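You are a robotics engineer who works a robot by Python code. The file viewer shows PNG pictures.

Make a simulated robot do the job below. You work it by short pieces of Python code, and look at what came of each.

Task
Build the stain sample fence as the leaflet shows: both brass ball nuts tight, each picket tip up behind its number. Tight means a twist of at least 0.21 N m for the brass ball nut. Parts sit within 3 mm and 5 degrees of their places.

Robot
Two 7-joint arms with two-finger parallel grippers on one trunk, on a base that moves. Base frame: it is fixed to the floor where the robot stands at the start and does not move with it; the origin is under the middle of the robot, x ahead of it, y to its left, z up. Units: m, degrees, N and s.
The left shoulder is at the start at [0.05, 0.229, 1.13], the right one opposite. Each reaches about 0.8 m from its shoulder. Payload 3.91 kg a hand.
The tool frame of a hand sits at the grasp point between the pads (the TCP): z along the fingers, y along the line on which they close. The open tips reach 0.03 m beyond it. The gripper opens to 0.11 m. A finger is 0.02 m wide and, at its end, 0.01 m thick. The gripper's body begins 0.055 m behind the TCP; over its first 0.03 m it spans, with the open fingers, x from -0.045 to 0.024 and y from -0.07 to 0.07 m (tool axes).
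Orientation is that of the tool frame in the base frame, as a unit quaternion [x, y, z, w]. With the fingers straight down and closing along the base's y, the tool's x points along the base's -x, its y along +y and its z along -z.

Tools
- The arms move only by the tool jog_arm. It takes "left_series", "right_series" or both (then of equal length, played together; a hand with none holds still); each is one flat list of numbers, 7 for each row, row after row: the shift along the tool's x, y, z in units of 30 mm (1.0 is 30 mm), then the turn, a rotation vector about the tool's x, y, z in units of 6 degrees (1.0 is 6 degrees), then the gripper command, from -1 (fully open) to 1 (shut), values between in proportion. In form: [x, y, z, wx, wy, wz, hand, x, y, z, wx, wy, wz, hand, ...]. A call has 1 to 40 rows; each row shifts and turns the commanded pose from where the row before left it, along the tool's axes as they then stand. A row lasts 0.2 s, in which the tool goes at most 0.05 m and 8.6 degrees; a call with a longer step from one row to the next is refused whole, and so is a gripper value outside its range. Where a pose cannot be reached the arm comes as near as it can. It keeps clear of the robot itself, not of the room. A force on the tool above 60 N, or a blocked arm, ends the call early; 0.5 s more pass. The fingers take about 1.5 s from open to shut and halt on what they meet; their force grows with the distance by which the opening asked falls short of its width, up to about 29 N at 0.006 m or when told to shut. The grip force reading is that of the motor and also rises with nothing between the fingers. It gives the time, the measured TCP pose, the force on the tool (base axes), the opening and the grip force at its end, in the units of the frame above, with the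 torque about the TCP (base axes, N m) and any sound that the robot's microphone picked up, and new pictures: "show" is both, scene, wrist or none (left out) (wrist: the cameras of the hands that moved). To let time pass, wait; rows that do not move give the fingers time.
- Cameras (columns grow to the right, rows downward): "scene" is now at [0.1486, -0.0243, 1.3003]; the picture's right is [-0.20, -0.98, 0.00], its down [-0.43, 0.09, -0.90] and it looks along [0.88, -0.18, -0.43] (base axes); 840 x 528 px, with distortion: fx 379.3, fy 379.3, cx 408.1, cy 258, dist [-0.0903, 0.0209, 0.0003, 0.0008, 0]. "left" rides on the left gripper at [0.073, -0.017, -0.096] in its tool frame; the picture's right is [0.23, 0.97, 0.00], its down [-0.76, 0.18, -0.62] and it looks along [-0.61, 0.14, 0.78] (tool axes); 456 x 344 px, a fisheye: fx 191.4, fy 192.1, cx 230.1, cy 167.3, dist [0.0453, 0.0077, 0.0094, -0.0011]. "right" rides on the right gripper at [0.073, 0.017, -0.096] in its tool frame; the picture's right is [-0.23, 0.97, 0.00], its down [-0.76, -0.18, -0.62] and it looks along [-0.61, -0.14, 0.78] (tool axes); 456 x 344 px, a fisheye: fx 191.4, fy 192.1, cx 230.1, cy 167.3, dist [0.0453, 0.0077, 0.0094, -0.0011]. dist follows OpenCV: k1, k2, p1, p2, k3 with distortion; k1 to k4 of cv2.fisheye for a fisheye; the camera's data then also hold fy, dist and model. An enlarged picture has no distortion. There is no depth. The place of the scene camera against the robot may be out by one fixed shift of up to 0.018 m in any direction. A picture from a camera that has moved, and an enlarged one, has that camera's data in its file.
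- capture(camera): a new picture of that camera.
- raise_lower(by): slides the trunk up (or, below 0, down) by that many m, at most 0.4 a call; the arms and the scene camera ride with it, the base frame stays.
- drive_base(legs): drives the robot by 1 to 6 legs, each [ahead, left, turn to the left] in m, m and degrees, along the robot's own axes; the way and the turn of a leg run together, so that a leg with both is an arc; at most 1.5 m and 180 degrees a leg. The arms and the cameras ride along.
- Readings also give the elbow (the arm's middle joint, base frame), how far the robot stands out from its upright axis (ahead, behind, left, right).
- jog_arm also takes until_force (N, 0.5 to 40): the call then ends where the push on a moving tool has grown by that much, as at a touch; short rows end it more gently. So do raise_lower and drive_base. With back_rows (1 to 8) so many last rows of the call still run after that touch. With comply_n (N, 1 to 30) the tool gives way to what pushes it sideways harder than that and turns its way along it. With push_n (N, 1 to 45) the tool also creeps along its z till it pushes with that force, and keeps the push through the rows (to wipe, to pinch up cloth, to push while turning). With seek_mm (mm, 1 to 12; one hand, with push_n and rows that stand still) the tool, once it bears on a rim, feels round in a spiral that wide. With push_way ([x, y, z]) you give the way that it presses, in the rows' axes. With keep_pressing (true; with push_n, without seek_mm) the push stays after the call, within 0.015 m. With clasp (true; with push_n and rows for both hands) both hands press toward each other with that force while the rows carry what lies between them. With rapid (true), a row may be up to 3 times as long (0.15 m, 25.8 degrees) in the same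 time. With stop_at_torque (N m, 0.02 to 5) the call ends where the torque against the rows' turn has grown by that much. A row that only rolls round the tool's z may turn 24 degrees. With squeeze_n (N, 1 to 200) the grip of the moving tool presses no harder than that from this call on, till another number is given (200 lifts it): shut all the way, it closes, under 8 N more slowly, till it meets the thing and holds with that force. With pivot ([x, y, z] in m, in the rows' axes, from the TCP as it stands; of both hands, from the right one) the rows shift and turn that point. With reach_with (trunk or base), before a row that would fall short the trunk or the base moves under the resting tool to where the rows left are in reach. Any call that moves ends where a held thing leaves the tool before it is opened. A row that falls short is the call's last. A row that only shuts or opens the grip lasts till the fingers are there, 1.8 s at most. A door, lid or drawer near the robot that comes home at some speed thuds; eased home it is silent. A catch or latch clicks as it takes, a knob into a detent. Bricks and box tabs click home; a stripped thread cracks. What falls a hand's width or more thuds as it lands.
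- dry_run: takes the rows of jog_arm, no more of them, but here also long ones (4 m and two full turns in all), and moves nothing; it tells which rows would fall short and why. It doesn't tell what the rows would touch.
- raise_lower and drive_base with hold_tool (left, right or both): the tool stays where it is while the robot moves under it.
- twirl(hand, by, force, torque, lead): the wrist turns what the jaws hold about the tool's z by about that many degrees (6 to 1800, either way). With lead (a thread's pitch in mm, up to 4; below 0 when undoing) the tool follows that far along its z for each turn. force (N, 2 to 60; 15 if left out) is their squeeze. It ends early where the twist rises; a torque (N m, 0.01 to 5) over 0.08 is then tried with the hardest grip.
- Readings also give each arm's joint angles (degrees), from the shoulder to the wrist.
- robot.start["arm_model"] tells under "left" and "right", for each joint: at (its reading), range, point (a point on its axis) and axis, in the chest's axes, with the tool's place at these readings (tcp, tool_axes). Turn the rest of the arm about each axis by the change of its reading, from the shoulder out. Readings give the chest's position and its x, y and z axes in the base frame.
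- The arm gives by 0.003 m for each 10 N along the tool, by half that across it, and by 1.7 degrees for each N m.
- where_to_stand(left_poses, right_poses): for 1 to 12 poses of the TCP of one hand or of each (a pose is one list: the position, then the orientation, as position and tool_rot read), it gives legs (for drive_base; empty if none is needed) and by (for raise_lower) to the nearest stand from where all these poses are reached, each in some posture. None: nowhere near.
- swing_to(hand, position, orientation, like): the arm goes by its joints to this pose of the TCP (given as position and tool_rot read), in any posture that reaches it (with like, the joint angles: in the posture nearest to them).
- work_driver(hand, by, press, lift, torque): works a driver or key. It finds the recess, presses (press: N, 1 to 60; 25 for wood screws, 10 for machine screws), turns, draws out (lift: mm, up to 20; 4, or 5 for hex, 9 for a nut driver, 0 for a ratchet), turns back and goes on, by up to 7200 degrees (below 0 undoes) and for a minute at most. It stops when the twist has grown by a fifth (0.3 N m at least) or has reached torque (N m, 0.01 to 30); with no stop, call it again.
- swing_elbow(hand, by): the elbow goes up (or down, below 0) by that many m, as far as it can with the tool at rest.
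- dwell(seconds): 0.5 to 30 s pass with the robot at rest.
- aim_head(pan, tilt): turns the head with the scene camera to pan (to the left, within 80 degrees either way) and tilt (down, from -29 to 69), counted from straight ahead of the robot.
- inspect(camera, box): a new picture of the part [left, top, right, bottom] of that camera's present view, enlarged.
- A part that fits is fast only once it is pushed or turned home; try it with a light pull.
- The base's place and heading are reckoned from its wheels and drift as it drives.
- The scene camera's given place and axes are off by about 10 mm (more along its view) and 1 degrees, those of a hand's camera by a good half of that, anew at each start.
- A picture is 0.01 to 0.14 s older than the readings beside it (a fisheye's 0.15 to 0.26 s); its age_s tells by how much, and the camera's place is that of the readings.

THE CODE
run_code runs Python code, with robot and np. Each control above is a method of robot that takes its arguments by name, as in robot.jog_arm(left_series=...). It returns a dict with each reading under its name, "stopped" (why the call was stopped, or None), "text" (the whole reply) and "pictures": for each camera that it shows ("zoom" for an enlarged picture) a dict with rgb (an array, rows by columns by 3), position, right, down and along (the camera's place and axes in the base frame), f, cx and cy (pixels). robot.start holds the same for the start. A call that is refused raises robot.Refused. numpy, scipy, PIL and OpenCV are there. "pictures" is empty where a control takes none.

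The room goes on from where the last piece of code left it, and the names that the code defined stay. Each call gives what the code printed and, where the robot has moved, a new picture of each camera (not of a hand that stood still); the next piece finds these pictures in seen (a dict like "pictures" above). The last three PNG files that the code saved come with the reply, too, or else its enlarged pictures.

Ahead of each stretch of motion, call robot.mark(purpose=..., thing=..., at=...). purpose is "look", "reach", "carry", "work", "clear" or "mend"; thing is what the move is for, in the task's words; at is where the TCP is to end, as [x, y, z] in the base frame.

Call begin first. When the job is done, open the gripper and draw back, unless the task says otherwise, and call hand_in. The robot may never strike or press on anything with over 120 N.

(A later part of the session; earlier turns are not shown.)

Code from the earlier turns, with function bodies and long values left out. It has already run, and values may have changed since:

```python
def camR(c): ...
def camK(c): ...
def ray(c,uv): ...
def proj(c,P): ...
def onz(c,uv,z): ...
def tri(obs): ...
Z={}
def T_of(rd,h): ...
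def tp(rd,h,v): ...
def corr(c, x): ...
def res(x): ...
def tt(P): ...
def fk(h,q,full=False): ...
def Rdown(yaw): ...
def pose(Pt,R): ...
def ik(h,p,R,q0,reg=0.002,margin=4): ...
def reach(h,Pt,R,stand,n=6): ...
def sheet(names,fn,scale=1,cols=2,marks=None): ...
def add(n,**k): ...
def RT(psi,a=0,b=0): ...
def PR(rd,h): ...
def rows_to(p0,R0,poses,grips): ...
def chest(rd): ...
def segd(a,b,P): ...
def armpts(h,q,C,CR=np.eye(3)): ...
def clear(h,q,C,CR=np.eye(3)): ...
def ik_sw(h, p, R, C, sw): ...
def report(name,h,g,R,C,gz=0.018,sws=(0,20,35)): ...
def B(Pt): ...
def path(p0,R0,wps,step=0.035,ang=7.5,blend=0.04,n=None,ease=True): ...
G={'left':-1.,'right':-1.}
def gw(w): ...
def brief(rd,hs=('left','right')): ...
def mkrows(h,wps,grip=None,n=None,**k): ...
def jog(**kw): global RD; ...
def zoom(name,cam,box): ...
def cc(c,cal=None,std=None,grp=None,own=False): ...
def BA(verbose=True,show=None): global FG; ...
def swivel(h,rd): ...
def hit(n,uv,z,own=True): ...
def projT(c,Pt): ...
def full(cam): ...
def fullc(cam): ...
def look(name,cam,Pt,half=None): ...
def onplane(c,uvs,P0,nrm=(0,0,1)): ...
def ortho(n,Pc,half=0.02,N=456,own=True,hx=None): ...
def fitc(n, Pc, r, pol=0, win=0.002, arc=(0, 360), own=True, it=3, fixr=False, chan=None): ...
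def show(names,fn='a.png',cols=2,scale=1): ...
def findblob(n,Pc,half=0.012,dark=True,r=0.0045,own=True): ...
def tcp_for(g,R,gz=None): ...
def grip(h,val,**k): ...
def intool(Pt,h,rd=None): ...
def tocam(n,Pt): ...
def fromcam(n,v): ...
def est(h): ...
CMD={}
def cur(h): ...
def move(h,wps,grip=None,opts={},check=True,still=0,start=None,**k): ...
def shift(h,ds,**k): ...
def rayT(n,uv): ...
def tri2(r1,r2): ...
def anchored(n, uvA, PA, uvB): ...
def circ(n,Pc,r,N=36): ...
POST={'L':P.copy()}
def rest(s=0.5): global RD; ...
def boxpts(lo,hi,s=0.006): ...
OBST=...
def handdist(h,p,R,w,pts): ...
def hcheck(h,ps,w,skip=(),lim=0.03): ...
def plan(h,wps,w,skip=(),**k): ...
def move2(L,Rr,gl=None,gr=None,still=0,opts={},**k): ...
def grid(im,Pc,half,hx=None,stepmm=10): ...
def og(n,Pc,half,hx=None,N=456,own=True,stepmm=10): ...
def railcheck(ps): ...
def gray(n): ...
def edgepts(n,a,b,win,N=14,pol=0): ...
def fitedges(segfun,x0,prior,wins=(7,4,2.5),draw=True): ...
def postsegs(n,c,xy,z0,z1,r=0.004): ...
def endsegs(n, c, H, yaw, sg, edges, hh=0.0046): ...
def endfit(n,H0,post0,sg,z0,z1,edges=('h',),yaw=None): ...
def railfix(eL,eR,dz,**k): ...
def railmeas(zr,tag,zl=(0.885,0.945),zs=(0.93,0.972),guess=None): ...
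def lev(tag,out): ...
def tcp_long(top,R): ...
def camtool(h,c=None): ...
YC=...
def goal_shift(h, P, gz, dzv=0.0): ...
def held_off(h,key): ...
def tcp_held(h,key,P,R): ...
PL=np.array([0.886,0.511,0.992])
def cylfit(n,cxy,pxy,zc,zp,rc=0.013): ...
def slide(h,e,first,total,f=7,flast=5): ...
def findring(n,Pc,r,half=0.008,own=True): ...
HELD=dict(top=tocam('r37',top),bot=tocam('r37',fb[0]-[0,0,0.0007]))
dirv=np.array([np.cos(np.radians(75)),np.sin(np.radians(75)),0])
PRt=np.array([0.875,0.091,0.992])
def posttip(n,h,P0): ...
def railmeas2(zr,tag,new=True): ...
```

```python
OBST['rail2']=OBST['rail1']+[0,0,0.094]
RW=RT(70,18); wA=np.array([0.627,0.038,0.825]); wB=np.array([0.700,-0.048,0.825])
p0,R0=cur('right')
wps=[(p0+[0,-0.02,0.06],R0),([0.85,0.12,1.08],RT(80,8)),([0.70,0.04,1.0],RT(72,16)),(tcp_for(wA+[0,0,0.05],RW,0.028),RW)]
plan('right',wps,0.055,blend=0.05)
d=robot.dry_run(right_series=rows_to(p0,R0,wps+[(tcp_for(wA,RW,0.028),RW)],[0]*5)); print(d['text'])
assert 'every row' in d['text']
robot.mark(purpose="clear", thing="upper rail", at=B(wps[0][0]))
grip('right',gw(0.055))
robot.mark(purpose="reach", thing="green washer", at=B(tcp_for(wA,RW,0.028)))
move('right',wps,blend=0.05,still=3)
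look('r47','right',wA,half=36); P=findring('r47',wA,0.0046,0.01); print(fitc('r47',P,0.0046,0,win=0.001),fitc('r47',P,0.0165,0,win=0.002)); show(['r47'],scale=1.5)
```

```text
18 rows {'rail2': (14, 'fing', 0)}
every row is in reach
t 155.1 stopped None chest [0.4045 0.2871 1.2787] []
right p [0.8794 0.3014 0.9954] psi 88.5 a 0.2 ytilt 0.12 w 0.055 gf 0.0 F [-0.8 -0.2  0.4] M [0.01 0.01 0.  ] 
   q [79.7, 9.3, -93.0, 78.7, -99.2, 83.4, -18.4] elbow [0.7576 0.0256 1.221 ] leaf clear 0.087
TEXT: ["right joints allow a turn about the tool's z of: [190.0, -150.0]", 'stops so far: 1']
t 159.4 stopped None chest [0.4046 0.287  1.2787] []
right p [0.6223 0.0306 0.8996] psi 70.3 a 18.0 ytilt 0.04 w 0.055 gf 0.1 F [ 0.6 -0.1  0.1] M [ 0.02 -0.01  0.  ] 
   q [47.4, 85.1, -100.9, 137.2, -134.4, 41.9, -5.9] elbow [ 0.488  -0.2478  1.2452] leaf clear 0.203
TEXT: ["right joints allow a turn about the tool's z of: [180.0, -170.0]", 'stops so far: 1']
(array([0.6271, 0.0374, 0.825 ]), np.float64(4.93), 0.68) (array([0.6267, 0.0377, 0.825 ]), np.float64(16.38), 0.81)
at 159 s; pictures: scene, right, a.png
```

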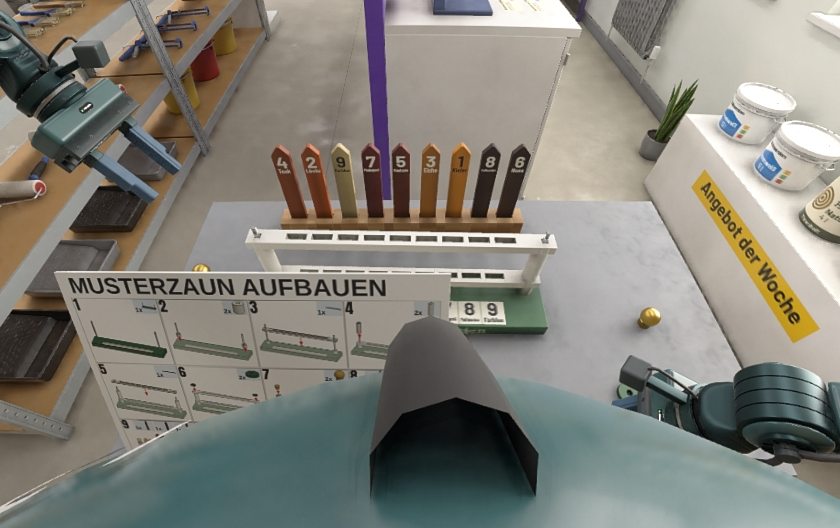

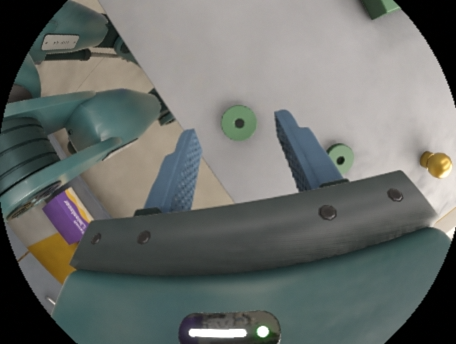

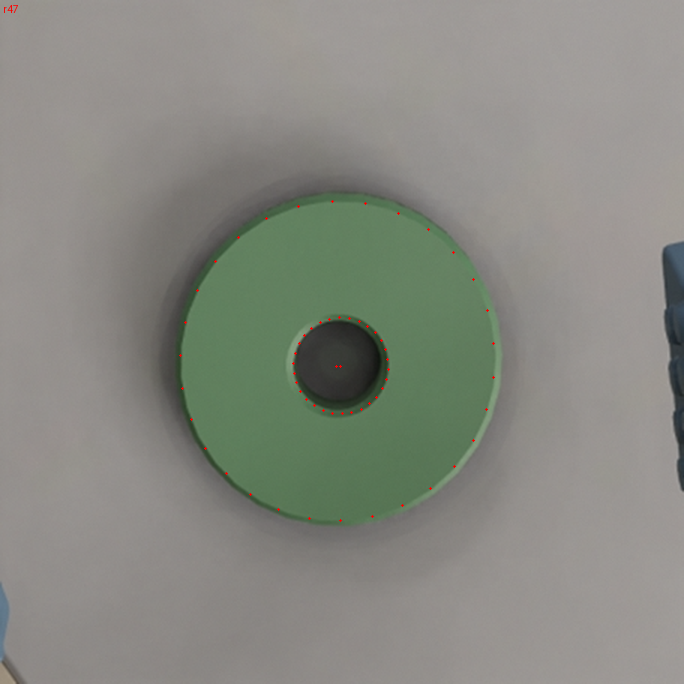

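```python
def goal_pt(h,P,v):
    p,Rc=camtool(h); return np.array(P)-(p+Rc@np.array([v[0],YC[h]+v[1],v[2]]))
def pickwasher(c,tag):
    d=goal_pt('right',[c[0],c[1],0.8203],(-0.005,0,0.0315)); print(d)
    shift('right',[[d[0],d[1],d[2]*0.5],d+[0,0,0.006]],step=0.015)
    rd=shift('right',[[0,0,-0.010]],step=0.002,opts=dict(until_force=3),ease=False)
    print('touch at tcp z',est('right')[0][2])
    p0,R0=cur('right'); up=list(R0.T@np.array([0,0,0.0007])/0.03)
    jog(right_series=[float(v) for v in up]+[0,0,0,G['right']]+[0,0,0,0,0,0,1.0]); CMD['right']=None
    look(tag,'right',[c[0],c[1],0.825],half=40); P=findring(tag,[c[0],c[1],0.825],0.0046,0.005); a=fitc(tag,P,0.0046,0,win=0.001); b=fitc(tag,P,0.0163,0,win=0.001); print(a,b); show([tag],scale=1.5); return a,b
a,b=pickwasher([0.6268,0.0377],'r48')
```

```text
[ 0.0023  0.0038 -0.048 ]
t 160.8 stopped None chest [0.404  0.2876 1.2772] []
right p [0.626  0.034  0.8575] psi 70.1 a 18.0 ytilt 0.16 w 0.055 gf 0.0 F [0.2 0.6 0.6] M [0.01 0.   0.  ] 
   q [48.6, 78.5, -107.7, 130.2, -141.2, 37.8, -0.5] elbow [ 0.5113 -0.2433  1.2172] leaf clear 0.194
TEXT: ["right joints allow a turn about the tool's z of: [180.0, -190.0]", 'stops so far: 1']
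t 162.5 stopped stopped in row 5 (right hand): the force on the tool changed by as much as was asked; the commanded pose now lies on the row's line, as far along as the tool got chest [0.4039 0.2876 1.2772] []
right p [0.6257 0.0346 0.8522] psi 70.3 a 18.1 ytilt 0.08 w 0.055 gf 0.0 F [-0.6 -0.  -0.1] M [ 0.02 -0.    0.06] 
   q [48.0, 77.7, -107.6, 129.1, -141.7, 37.4, -0.1] elbow [ 0.5127 -0.2427  1.2161] leaf clear 0.194
TEXT: ["right joints allow a turn about the tool's z of: [180.0, -190.0]", 'stops so far: 1', "stopped in row 5 (right hand): the force on the tool changed by as much as was asked; the commanded pose now lies on the row's line, as far along as the tool got"]
touch at tcp z 0.851931907555811
t 163.3 stopped None chest [0.404  0.2877 1.2772] []
right p [0.6266 0.0348 0.8512] psi 70.4 a 18.0 ytilt -0.05 w 0.0307 gf 28.9 F [ 0.4  0.6 -0.1] M [ 0.02 -0.   -0.02] 
   q [48.0, 77.9, -107.6, 129.2, -141.5, 37.4, -0.4] elbow [ 0.5126 -0.2409  1.2156] leaf clear 0.194
TEXT: ["right joints allow a turn about the tool's z of: [180.0, -190.0]", 'stops so far: 1']
(array([0.6273, 0.0386, 0.825 ]), np.float64(4.94), 0.63) (array([0.6268, 0.0386, 0.825 ]), np.float64(16.53), 0.71)
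at 163 s; pictures: scene, right, a.png
```

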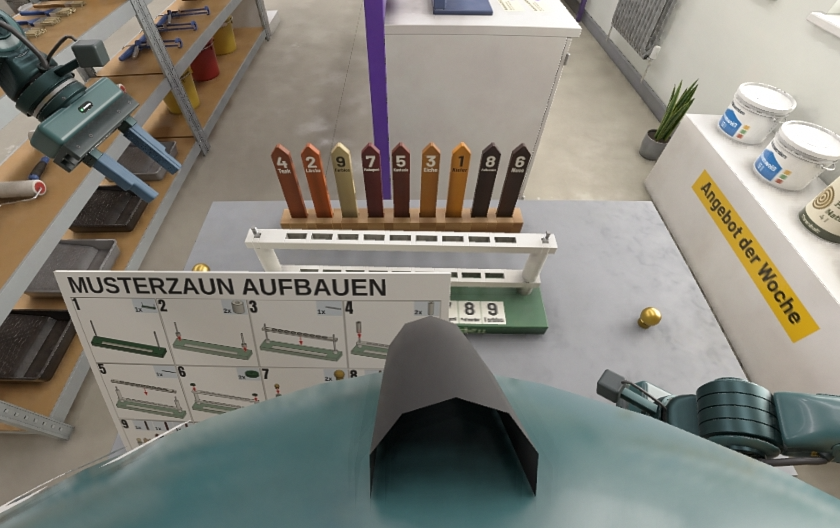

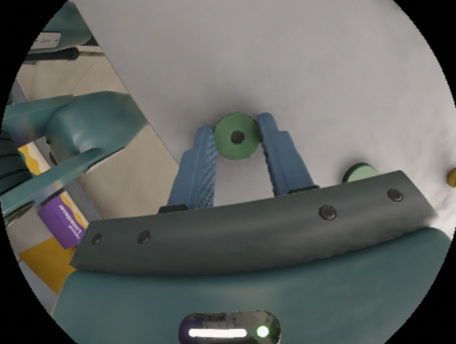

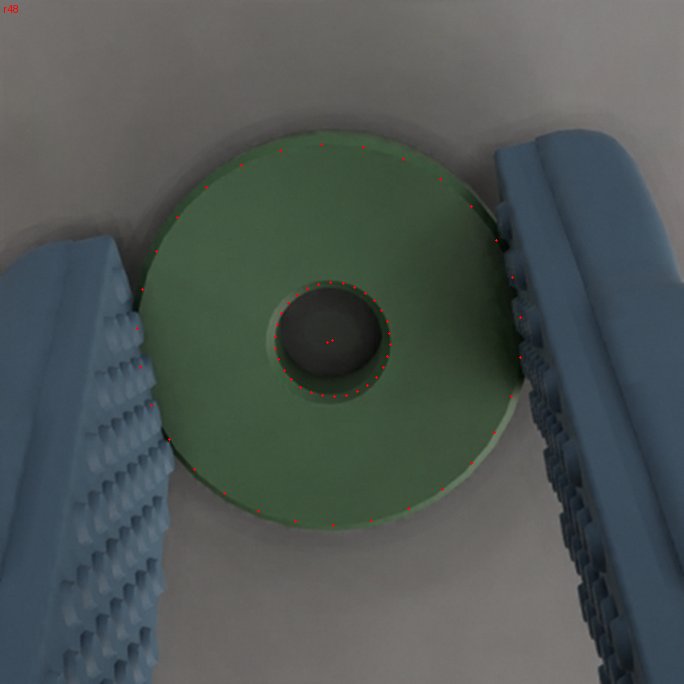

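```python
def setwasher(tag,b):
    global HELD
    top=hit(tag,projT(cc(tag,own=True),b[0]),0.8265); HELD=dict(top=tocam(tag,top),bot=tocam(tag,top-[0,0,0.0075]))
setwasher('r48',b)
RP=RT(75,18); p0,R0=cur('right'); end=tcp_held('right','bot',PRt-0.028*dirv+[0,0,0.010],RP)
wps=[(p0+[0.01,0,0.10],R0),([0.80,0.03,1.04],RP),(end,RP)]
plan('right',wps,0.031,blend=0.06)
robot.mark(purpose="carry", thing="green washer", at=B(tcp_held('right','bot',[0.875,0.091,0.974],RP)))
move('right',wps,blend=0.06,still=3)
top=fromcam(fullc('right'),HELD['top']); bot=fromcam(fullc('right'),HELD['bot']); pf=posttip('r49','right',PRt); print(bot,pf)
look('r49b','right',top,half=40); circ('r49b',top,0.0163); circ('r49b',bot+[0,0,0.0007],0.0045); circ('r49b',top,0.0052); show(['r49','r49b'],scale=1.3)
```

```text
12 rows {'postR': (23, 'fing', 11)}
t 166.4 stopped None chest [0.4053 0.2869 1.2803] []
right p [0.8673 0.0571 1.0342] psi 74.7 a 18.2 ytilt 0.06 w 0.0307 gf 29.0 F [-0.5  0.1  0.1] M [-0.01  0.03 -0.01] 
   q [76.4, 59.1, -84.4, 104.3, -88.9, 70.2, -31.8] elbow [ 0.6281 -0.1962  1.239 ] leaf clear 0.200
TEXT: ["right joints allow a turn about the tool's z of: [200.0, -140.0]", 'stops so far: 1']
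[0.8681 0.061  1.0025] (array([0.8736, 0.0908, 0.992 ]), np.float64(3.02), 1.0)
at 166 s; pictures: scene, right, a.png
```

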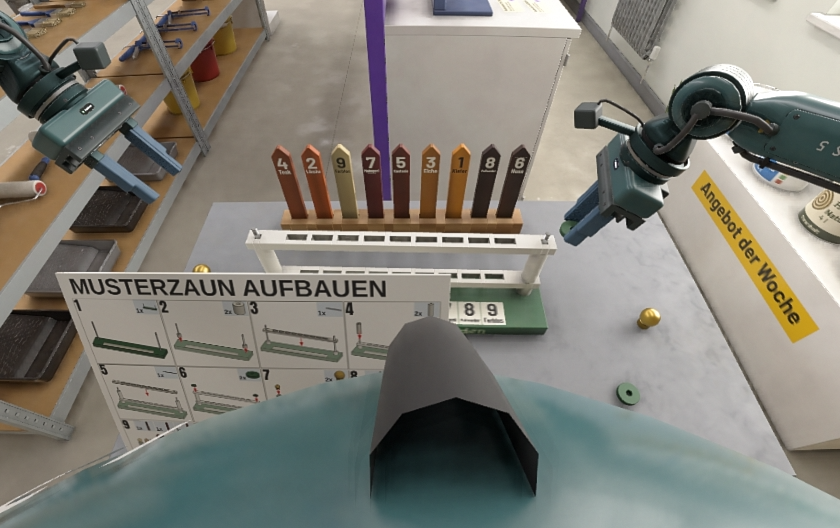

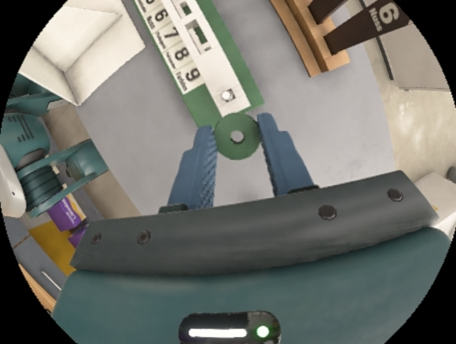

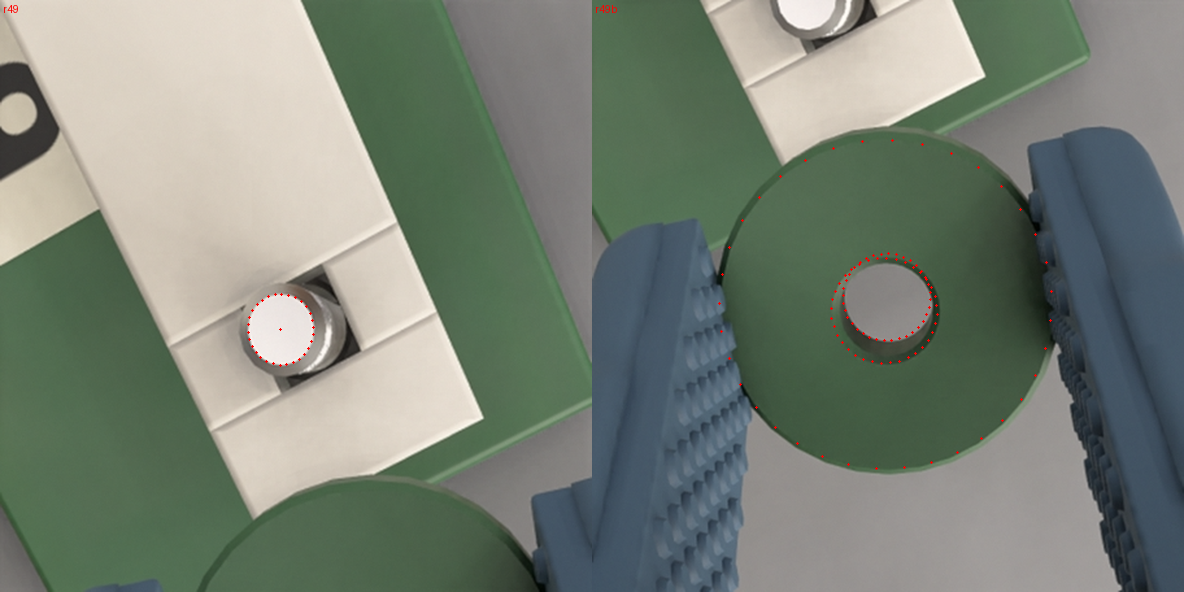

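```python
def overtip(pf,tag):
    bot=fromcam(fullc('right'),HELD['bot']); d=pf[0]-bot+[0,0,0.004]; print(d)
    shift('right',d,step=0.014,still=3)
    bot=fromcam(fullc('right'),HELD['bot']); look(tag,'right',bot,half=20); P0=bot-[0,0,0.004]
    pf2=fitc(tag,findring(tag,P0,0.003,0.002),0.003,0,win=0.0004); e=(pf2[0]-P0)[:2]; print(pf2,'offset mm',e*1000); show([tag],scale=1.3); return e,pf2
e,pf2=overtip(pf,'r50')
```

```text
[ 0.0055  0.0298 -0.0065]
t 167.9 stopped None chest [0.4053 0.2869 1.2803] []
right p [0.8731 0.0846 1.0303] psi 74.7 a 18.2 ytilt 0.06 w 0.0307 gf 29.0 F [-0.4  0.1  0.2] M [ 0.   -0.01 -0.01] 
   q [76.1, 54.5, -84.7, 103.3, -90.9, 69.8, -27.9] elbow [ 0.6441 -0.1833  1.2335] leaf clear 0.178
TEXT: ["right joints allow a turn about the tool's z of: [200.0, -140.0]", 'stops so far: 1']
(array([0.8739, 0.0899, 0.9918]), np.float64(3.01), 1.0) offset mm [-0.531  -0.1978]
at 168 s; pictures: scene, right, a.png
```

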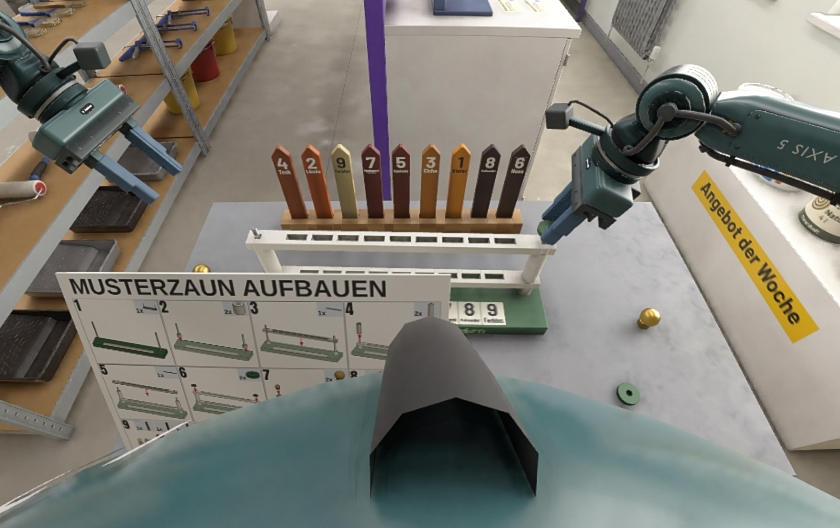

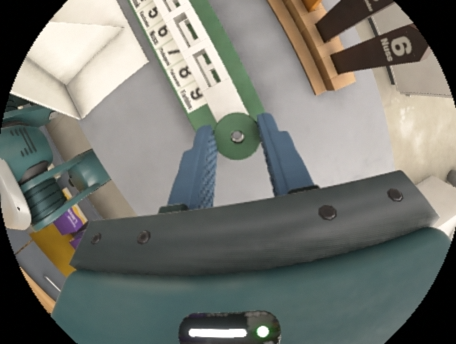

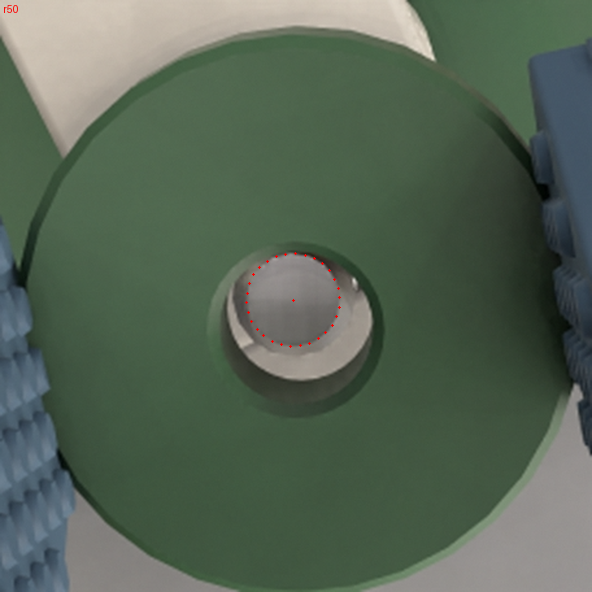

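```python
ee=np.r_[e,0]
rd=shift('right',[ee+[0,0,-0.002],ee+[0,0,-0.026]],step=0.004,blend=0.0005,opts=dict(until_force=4),ease=False)
rest(); print(fromcam(fullc('right'),HELD['bot']))
look('r51','right',fromcam(fullc('right'),HELD['top']),half=32); look('s51','scene',[0.876,0.091,0.98]); show(['r51']); show(['s51'],'b.png')
```

```text
t 170.0 stopped stopped in row 7 (right hand): the force on the tool changed by as much as was asked; the commanded pose now lies on the row's line, as far along as the tool got chest [0.4052 0.2869 1.2802] []
right p [0.8721 0.0853 1.0088] psi 74.7 a 18.2 ytilt 0.06 w 0.0307 gf 29.8 F [-0.2 -0.5  1.5] M [ 0.02 -0.01 -0.01] 
   q [73.8, 54.1, -85.5, 102.6, -92.7, 67.4, -28.3] elbow [ 0.6458 -0.1804  1.2283] leaf clear 0.176
TEXT: ["right joints allow a turn about the tool's z of: [200.0, -140.0]", 'stops so far: 1', "stopped in row 7 (right hand): the force on the tool changed by as much as was asked; the commanded pose now lies on the row's line, as far along as the tool got"]
[0.8735 0.0907 0.9761]
at 170 s; pictures: scene, right, a.png, b.png
```

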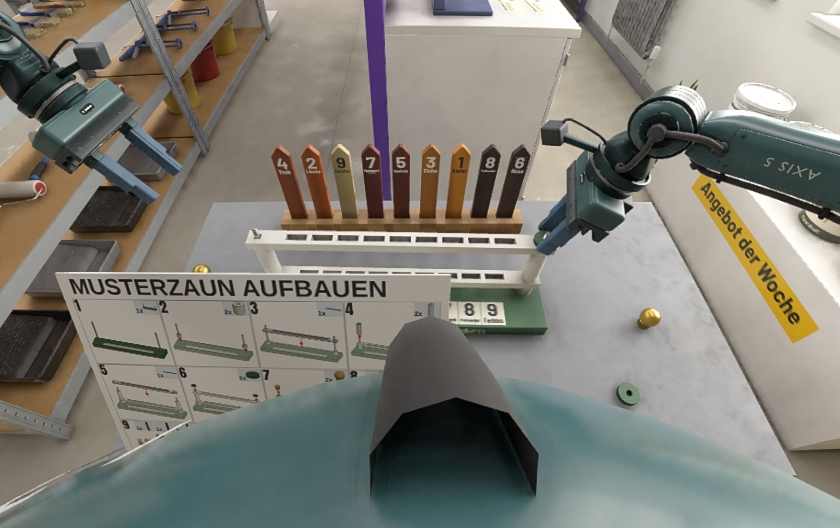

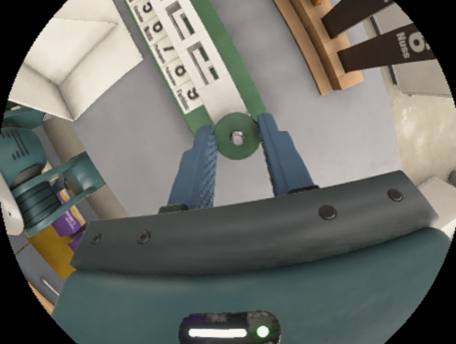

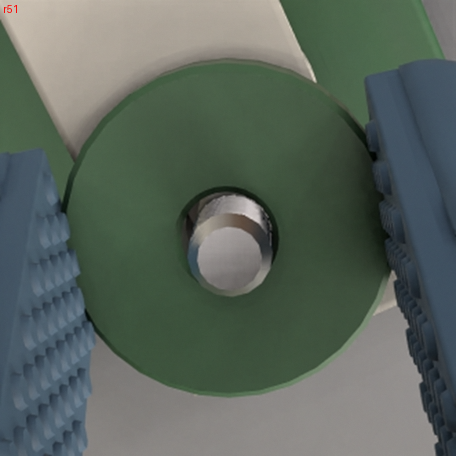

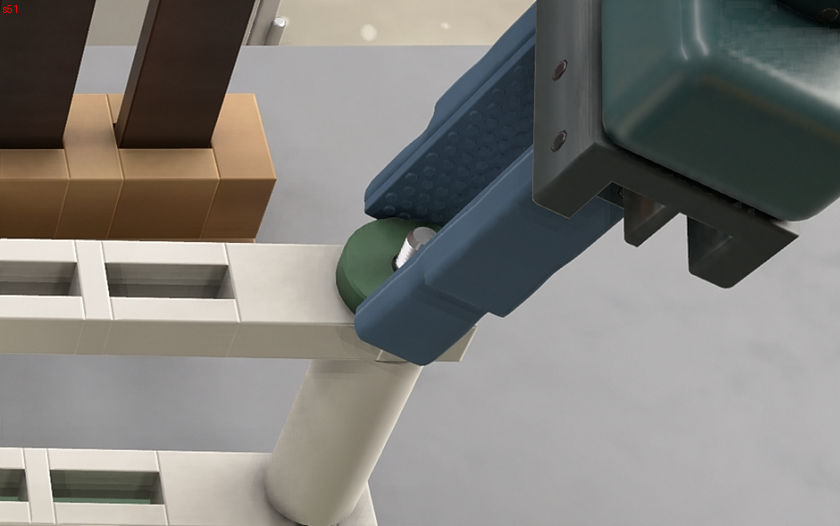

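```python
p0,R0=cur('right'); RW=RT(68,18)
wps=[(p0-0.02*dirv+[0,0,0.04],R0),([0.78,-0.02,1.01],RW),(tcp_for(wB+[0,0,0.05],RW,0.028),RW)]
plan('right',wps,0.055,blend=0.04)
robot.mark(purpose="clear", thing="green washer", at=B(wps[0][0]))
grip('right',gw(0.055))
robot.mark(purpose="reach", thing="second green washer", at=B(tcp_for(wB,RW,0.028)))
move('right',wps,blend=0.04,still=3)
look('s52','scene',[0.876,0.091,0.98]); show(['s52'],'b.png')
wB[2]=0.8265
look('r52','right',wB,half=36); P=findring('r52',wB,0.0046,0.01); b=fitc('r52',P,0.0163,0,win=0.001); print(b); show(['r52'],'c.png')
assert b[2]>0.6 and abs(b[1]-16.4)<0.5
a,b=pickwasher(b[0],'r53')
```

```text
11 rows {'postR': (20, 'fing', 0), 'rail2': (19, 'fing', 0)}
t 171.1 stopped None chest [0.4053 0.2868 1.2803] []
right p [0.8712 0.0874 1.0075] psi 74.7 a 18.1 ytilt 0.17 w 0.0545 gf 0.1 F [0.1 0.3 0. ] M [-0.01 -0.01 -0.02] 
   q [73.7, 54.3, -85.5, 102.9, -92.9, 67.3, -28.1] elbow [ 0.6458 -0.1804  1.2283] leaf clear 0.175
TEXT: ["right joints allow a turn about the tool's z of: [200.0, -140.0]", 'stops so far: 1']
t 174.0 stopped None chest [0.4052 0.2869 1.2803] []
right p [ 0.6948 -0.0556  0.9026] psi 68.2 a 17.6 ytilt 0.05 w 0.0545 gf 0.0 F [-0.3 -0.4  0.6] M [-0.01  0.01  0.  ] 
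   q [53.1, 88.4, -94.9, 120.3, -102.3, 40.6, -37.1] elbow [ 0.4778 -0.252   1.2604] leaf clear 0.281
TEXT: ["right joints allow a turn about the tool's z of: [210.0, -130.0]", 'stops so far: 1']
(array([ 0.6989, -0.0485,  0.8265]), np.float64(16.22), 0.89)
[ 0.0019  0.0057 -0.0507]
t 175.4 stopped None chest [0.4053 0.2868 1.2803] []
right p [ 0.6976 -0.05    0.8576] psi 68.2 a 17.6 ytilt 0.05 w 0.0545 gf 0.1 F [0.3 0.2 0.4] M [ 0.02 -0.02  0.  ] 
   q [49.1, 82.0, -96.9, 114.2, -107.0, 35.4, -34.3] elbow [ 0.499  -0.2451  1.2356] leaf clear 0.276
TEXT: ["right joints allow a turn about the tool's z of: [200.0, -140.0]", 'stops so far: 1']
t 177.0 stopped stopped in row 5 (right hand): the force on the tool changed by as much as was asked; the commanded pose now lies on the row's line, as far along as the tool got chest [0.4052 0.2869 1.2802] []
right p [ 0.6971 -0.0502  0.8515] psi 68.1 a 17.6 ytilt 0.03 w 0.0545 gf 0.0 F [-0.2 -0.2  0.5] M [ 0.01 -0.02 -0.02] 
   q [48.4, 81.2, -97.1, 113.3, -107.5, 34.7, -34.0] elbow [ 0.5032 -0.2444  1.2337] leaf clear 0.276
TEXT: ["right joints allow a turn about the tool's z of: [200.0, -140.0]", 'stops so far: 1', "stopped in row 5 (right hand): the force on the tool changed by as much as was asked; the commanded pose now lies on the row's line, as far along as the tool got"]
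touch at tcp z 0.8521236004496127
t 177.8 stopped None chest [0.4053 0.2869 1.2803] []
right p [ 0.6985 -0.0497  0.8519] psi 68.3 a 18.0 ytilt -0.13 w 0.0306 gf 29.1 F [ 0.1 -0.3  0.6] M [ 0.04 -0.    0.03] 
   q [48.5, 81.3, -97.0, 113.1, -106.5, 34.4, -35.1] elbow [ 0.5012 -0.2437  1.2345] leaf clear 0.277
TEXT: ["right joints allow a turn about the tool's z of: [200.0, -140.0]", 'stops so far: 1']
(array([ 0.698 , -0.0499,  0.825 ]), np.float64(4.99), 0.69) (array([ 0.6975, -0.0497,  0.825 ]), np.float64(16.56), 0.61)
at 178 s; pictures: scene, right, b.png, c.png, a.png
```

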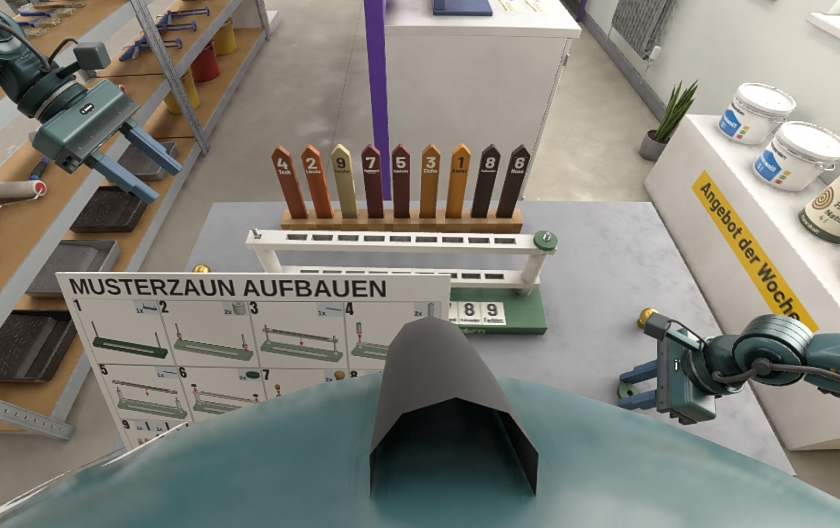

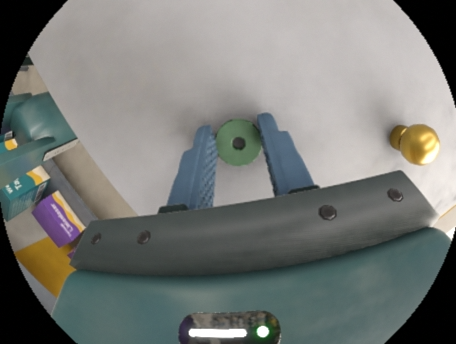

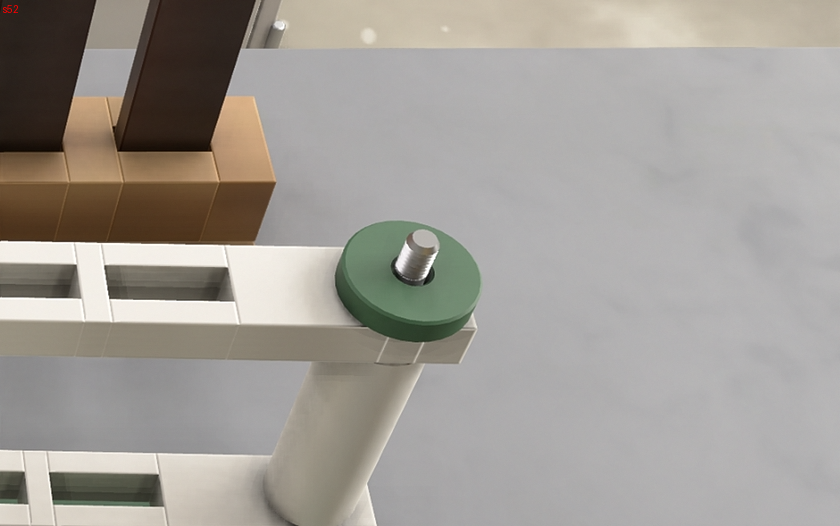

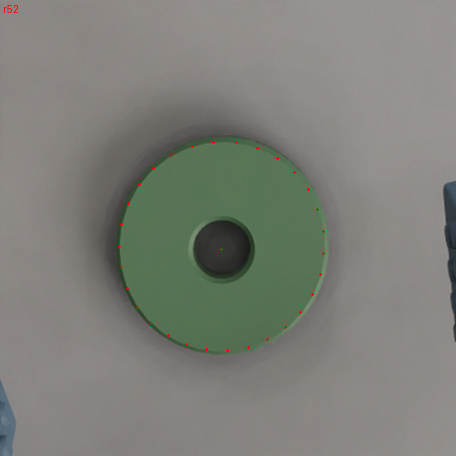

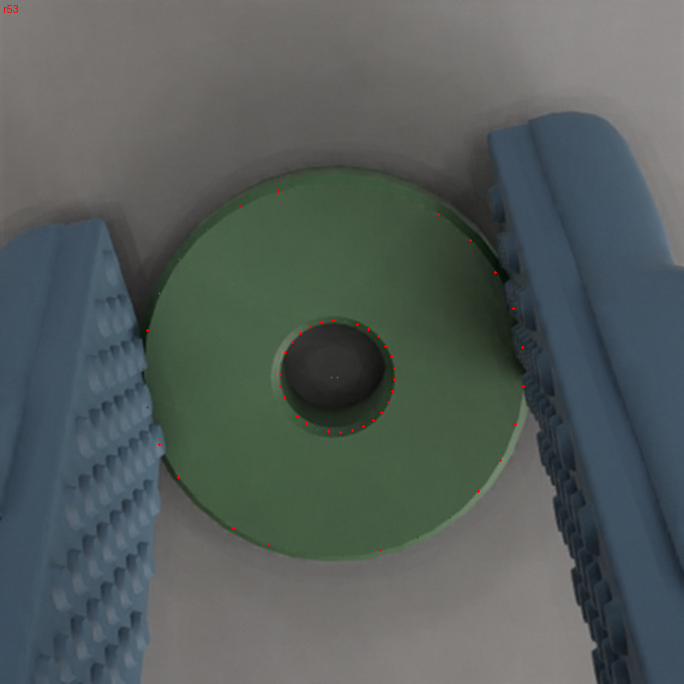

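```python
old=HELD; setwasher('r53',b)
p,Rc=camtool('right')
for H in(old,HELD): print([(Rc.T@(fromcam(fullc('right'),H[k])-p)*1000).round(1) for k in('top','bot')])
for v in([-0.0098,0.0162,0.0315],[0.0098,0.0162,0.0315],[-0.0098,-0.0162,0.0315],[0.0098,-0.0162,0.0315],[-0.0098,0.0162,0.02],[-0.0098,-0.0162,0.02]):
    Z['r53']['ov'].append(np.atleast_2d(projT(cc('r53',own=True),p+Rc@(np.array(v)+[0,YC['right'],0]))))
show(['r53'],scale=1.5)
```

```text
[array([-1.9,  0.2, 26.6]), array([-4.2,  0.2, 33.7])]
[array([-6.4,  0.3, 25.3]), array([-8.7,  0.3, 32.4])]
at 178 s; pictures: a.png
```

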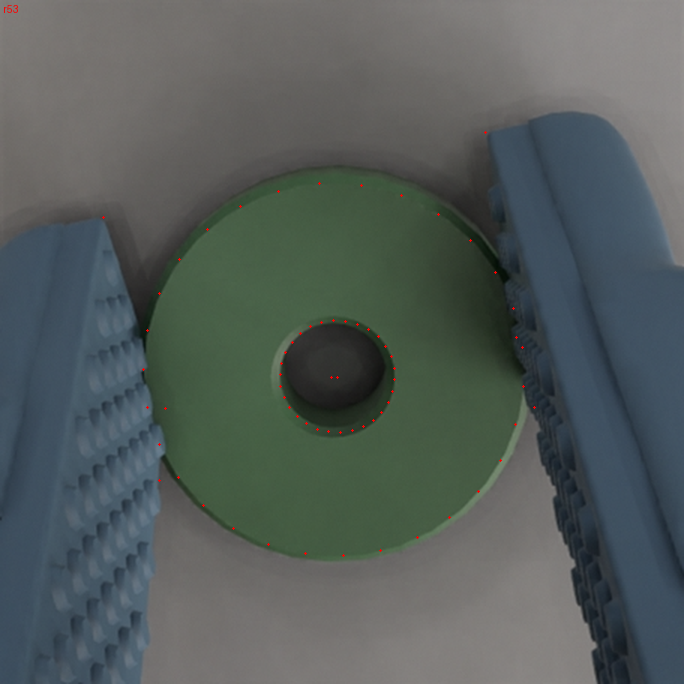

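```python
RP=RT(72,18); dirv=np.array([np.cos(np.radians(72)),np.sin(np.radians(72)),0])
robot.mark(purpose="carry", thing="second green washer", at=B(tcp_held('right','bot',[0.886,0.511,0.975],RP)))
p0,R0=cur('right'); wps=[(p0+[0.01,0,0.10],R0),([0.86,0.08,1.08],RP)]
plan('right',wps,0.031,blend=0.06); move('right',wps,blend=0.06)
RD=robot.drive_base(legs=[[-0.001,0.06,0.0]]); STAND=7; CMD.clear(); brief(RD)
assert not RD['stopped']
end=tcp_held('right','bot',PL-0.028*dirv+[0,0,0.011],RP); wps=[([0.875,0.38,1.07],RP),(end,RP)]
plan('right',wps,0.031,blend=0.06); move('right',wps,blend=0.06,still=3)
top=fromcam(fullc('right'),HELD['top']); bot=fromcam(fullc('right'),HELD['bot']); pf=posttip('r54','right',PL); print(bot,pf)
look('r54b','right',top,half=40); circ('r54b',top,0.0163); circ('r54b',bot+[0,0,0.0007],0.0045); circ('r54b',top,0.0052); show(['r54','r54b'],scale=1.3)
```

```text
12 rows {}
t 180.7 stopped None chest [0.4053 0.2876 1.2815] []
right p [0.8615 0.0796 1.0797] psi 71.4 a 17.9 ytilt 0.17 w 0.0306 gf 29.0 F [ 0.5  0.4 -0.1] M [-0.01 -0.   -0.02] 
   q [75.9, 56.8, -76.1, 107.9, -90.1, 77.6, -22.1] elbow [ 0.6338 -0.1882  1.2402] leaf clear 0.186
TEXT: ["right joints allow a turn about the tool's z of: [190.0, -150.0]", 'stops so far: 1']
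t 182.2 stopped None chest [0.4031 0.3474 1.2801] []
left p [0.8994 0.6896 1.0895] psi -100.2 a 35.0 ytilt 0.04 w 0.0457 gf 0.1 F [-0.2  1.1 -0.8] M [-0.04 -0.02 -0.02] 
   q [87.7, 61.0, -93.1, 72.4, -54.5, 84.9, -91.8] elbow [0.6185 0.8373 1.2716] leaf clear 0.146
right p [0.8619 0.14   1.0797] psi 72.0 a 17.9 ytilt 0.01 w 0.0306 gf 28.8 F [-0.2  0.4 -0.6] M [-0.02 -0.01  0.  ] 
   q [75.8, 56.8, -76.1, 107.8, -90.0, 77.6, -22.7] elbow [ 0.6357 -0.1303  1.2429] leaf clear 0.139
TEXT: ['stops so far: 1']
12 rows {'postL': (23, 'fing', 11), 'rail2': (30, 'fing', 11)}
t 185.2 stopped None chest [0.4029 0.347  1.2801] []
right p [0.8758 0.4826 1.035 ] psi 72.0 a 17.9 ytilt 0.01 w 0.0306 gf 29.1 F [-0.4  0.8  0.9] M [-0.02  0.02  0.03] 
   q [76.3, -1.5, -84.0, 73.3, -105.5, 74.1, 1.8] elbow [0.7561 0.1432 1.2088] leaf clear 0.079
TEXT: ["right joints allow a turn about the tool's z of: [190.0, -170.0]", 'stops so far: 1']
[0.8757 0.4833 1.0016] (array([0.8824, 0.5121, 0.992 ]), np.float64(3.0), 0.98)
at 185 s; pictures: scene, right, left, a.png
```

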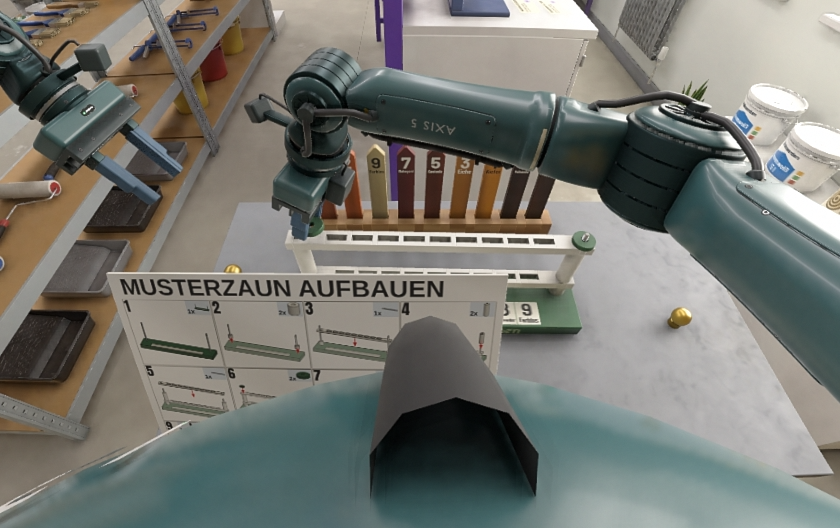

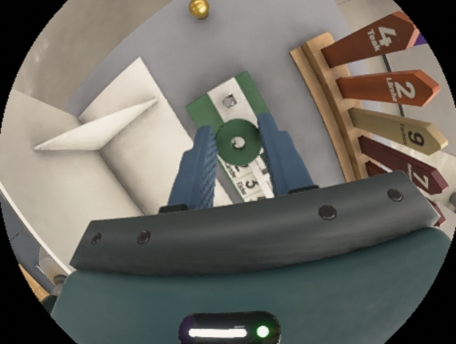

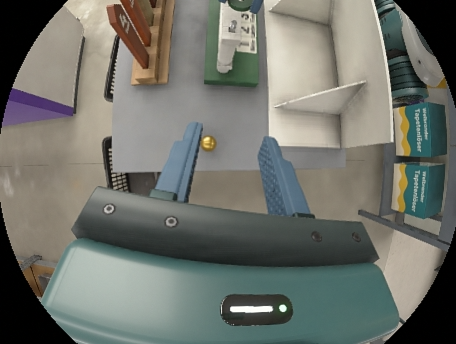

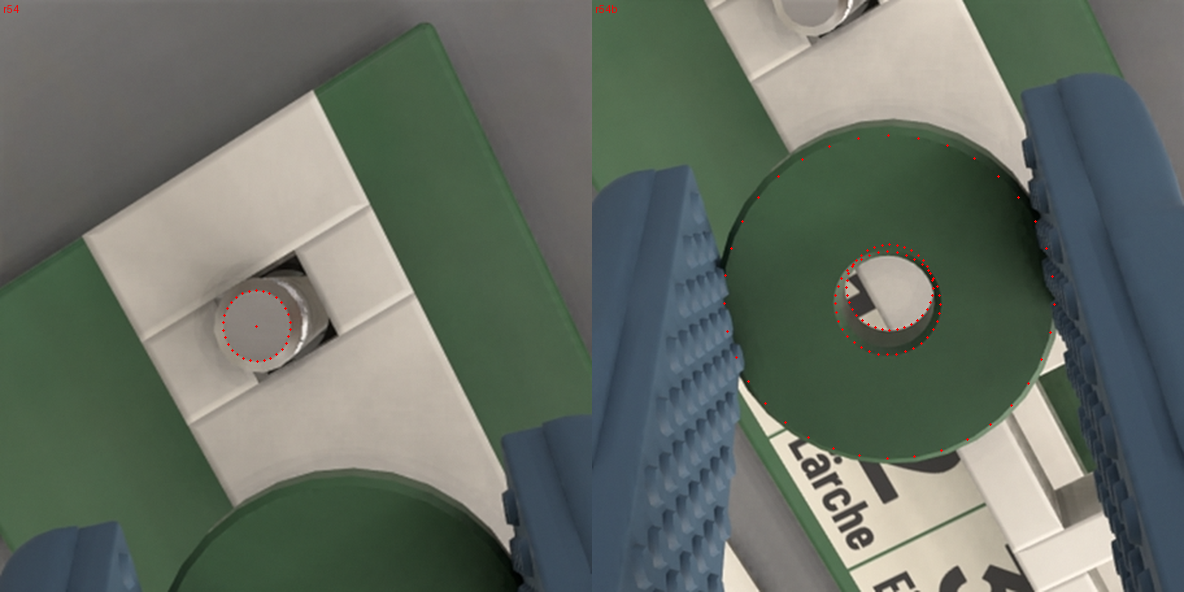

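```python
e,pf2=overtip(pf,'r55'); assert pf2[2]>0.7 and np.linalg.norm(e)<0.0015
ee=np.r_[e,0]
rd=shift('right',[ee+[0,0,-0.002],ee+[0,0,-0.026]],step=0.004,blend=0.0005,opts=dict(until_force=4),ease=False)
rest(); print(fromcam(fullc('right'),HELD['bot']))
look('r56','right',fromcam(fullc('right'),HELD['top']),half=32); look('l56','left',[0.885,0.511,0.98],half=25); show(['r55','r56','l56'],cols=3)
```

```text
[ 0.0067  0.0289 -0.0056]
t 186.8 stopped None chest [0.403  0.3469 1.2801] []
right p [0.884  0.5124 1.0293] psi 72.0 a 17.9 ytilt 0.01 w 0.0306 gf 29.1 F [-0.2 -0.4  0.7] M [ 0.01 -0.02 -0.02] 
   q [76.4, -7.9, -84.2, 64.1, -105.2, 73.0, -0.9] elbow [0.7516 0.1783 1.2124] leaf clear 0.086
TEXT: ["right joints allow a turn about the tool's z of: [180.0, -170.0]", 'stops so far: 1']
(array([0.8843, 0.511 , 0.9934]), np.float64(2.96), 1.0) offset mm [-0.2604 -0.7556]
t 188.0 stopped stopped in row 3 (right hand): the force on the tool changed by as much as was asked; the commanded pose now lies on the row's line, as far along as the tool got chest [0.403  0.3469 1.2801] []
right p [0.884  0.5133 1.0283] psi 72.0 a 17.9 ytilt 0.01 w 0.0304 gf 29.2 F [-0.5  0.3  0.1] M [-0.    0.01  0.  ] 
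   q [76.1, -7.9, -84.4, 63.9, -105.4, 72.7, -1.0] elbow [0.7484 0.1797 1.2091] leaf clear 0.085
TEXT: ["right joints allow a turn about the tool's z of: [180.0, -170.0]", 'stops so far: 1', "stopped in row 3 (right hand): the force on the tool changed by as much as was asked; the commanded pose now lies on the row's line, as far along as the tool got"]
[0.8846 0.5131 0.994 ]
at 189 s; pictures: scene, right, a.png
```

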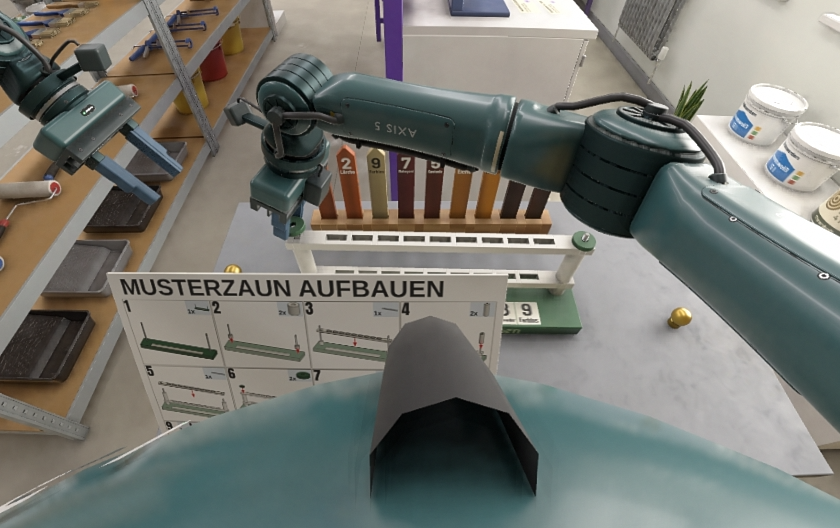

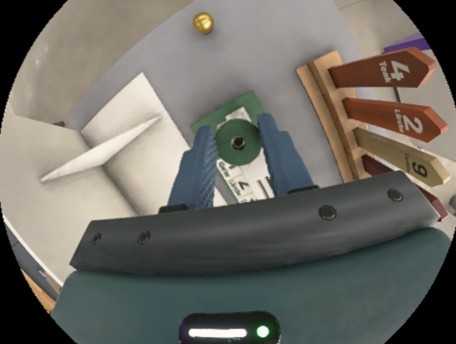

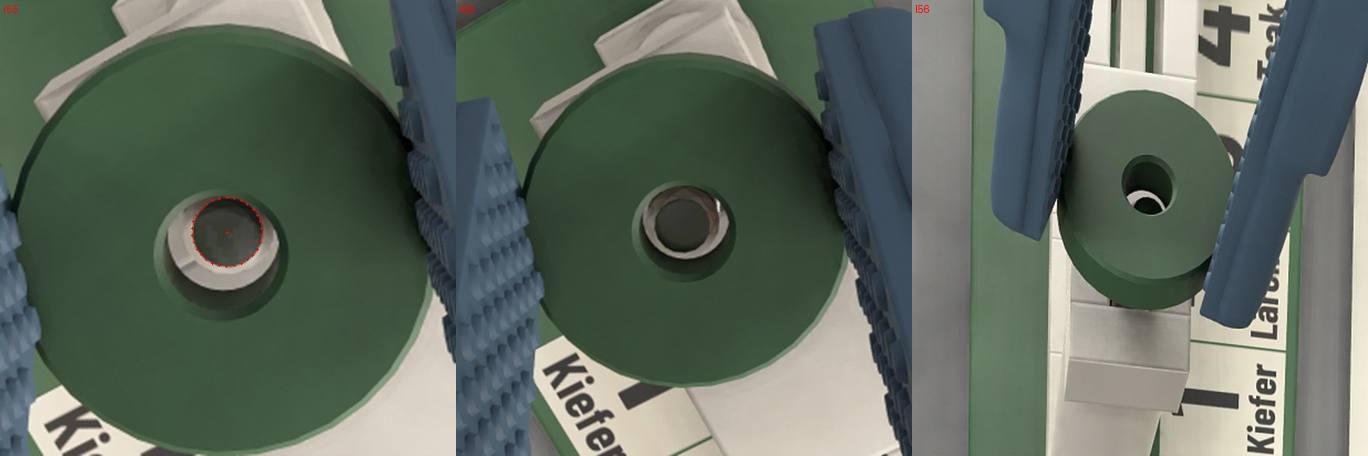

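```python
bot=fromcam('r56',HELD['bot']); Z['r56']['ov']=[]
ft=fitc('r56',hit('r56',(225,224),bot[2]),0.003,0,win=0.0004); fh=fitc('r56',hit('r56',(229.5,214.5),bot[2]+0.0007),0.0045,0,win=0.0005,arc=(170,350),fixr=True); print(ft,fh,bot)
e=ft[0]-fh[0]; e[2]=0.0008; print(e*1000); assert np.linalg.norm(e)<0.002
shift('right',e,still=3)
bot=fromcam(fullc('right'),HELD['bot']); look('r57','right',bot,half=20); P0=bot-[0,0,0.0008]
pf2=fitc('r57',findring('r57',P0,0.003,0.002),0.003,0,win=0.0004); fh=fitc('r57',bot+[0,0,0.0007],0.0045,0,win=0.0005,arc=(170,350),fixr=True); print((pf2[0]-fh[0])*1000,(pf2[0]-P0)*1000); show(['r56','r57'],scale=1.3)
```

```text
(array([0.8837, 0.5124, 0.994 ]), np.float64(2.96), 1.0) (array([0.8845, 0.5131, 0.9947]), 4.5, 0.96) [0.8846 0.5131 0.994 ]
[-0.8592 -0.7009  0.8   ]
t 189.4 stopped None chest [0.403  0.3469 1.2801] []
right p [0.8836 0.5112 1.0278] psi 72.0 a 17.9 ytilt 0.01 w 0.0304 gf 29.0 F [-0.1 -0.3  0.1] M [-0.04  0.    0.01] 
   q [76.2, -7.6, -84.4, 64.5, -105.4, 72.8, -0.7] elbow [0.7499 0.1796 1.2106] leaf clear 0.085
TEXT: ["right joints allow a turn about the tool's z of: [180.0, -170.0]", 'stops so far: 1']
[ 0.0369  0.4738 -1.5   ] [-0.047   0.4453  0.    ]
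at 189 s; pictures: scene, a.png
```

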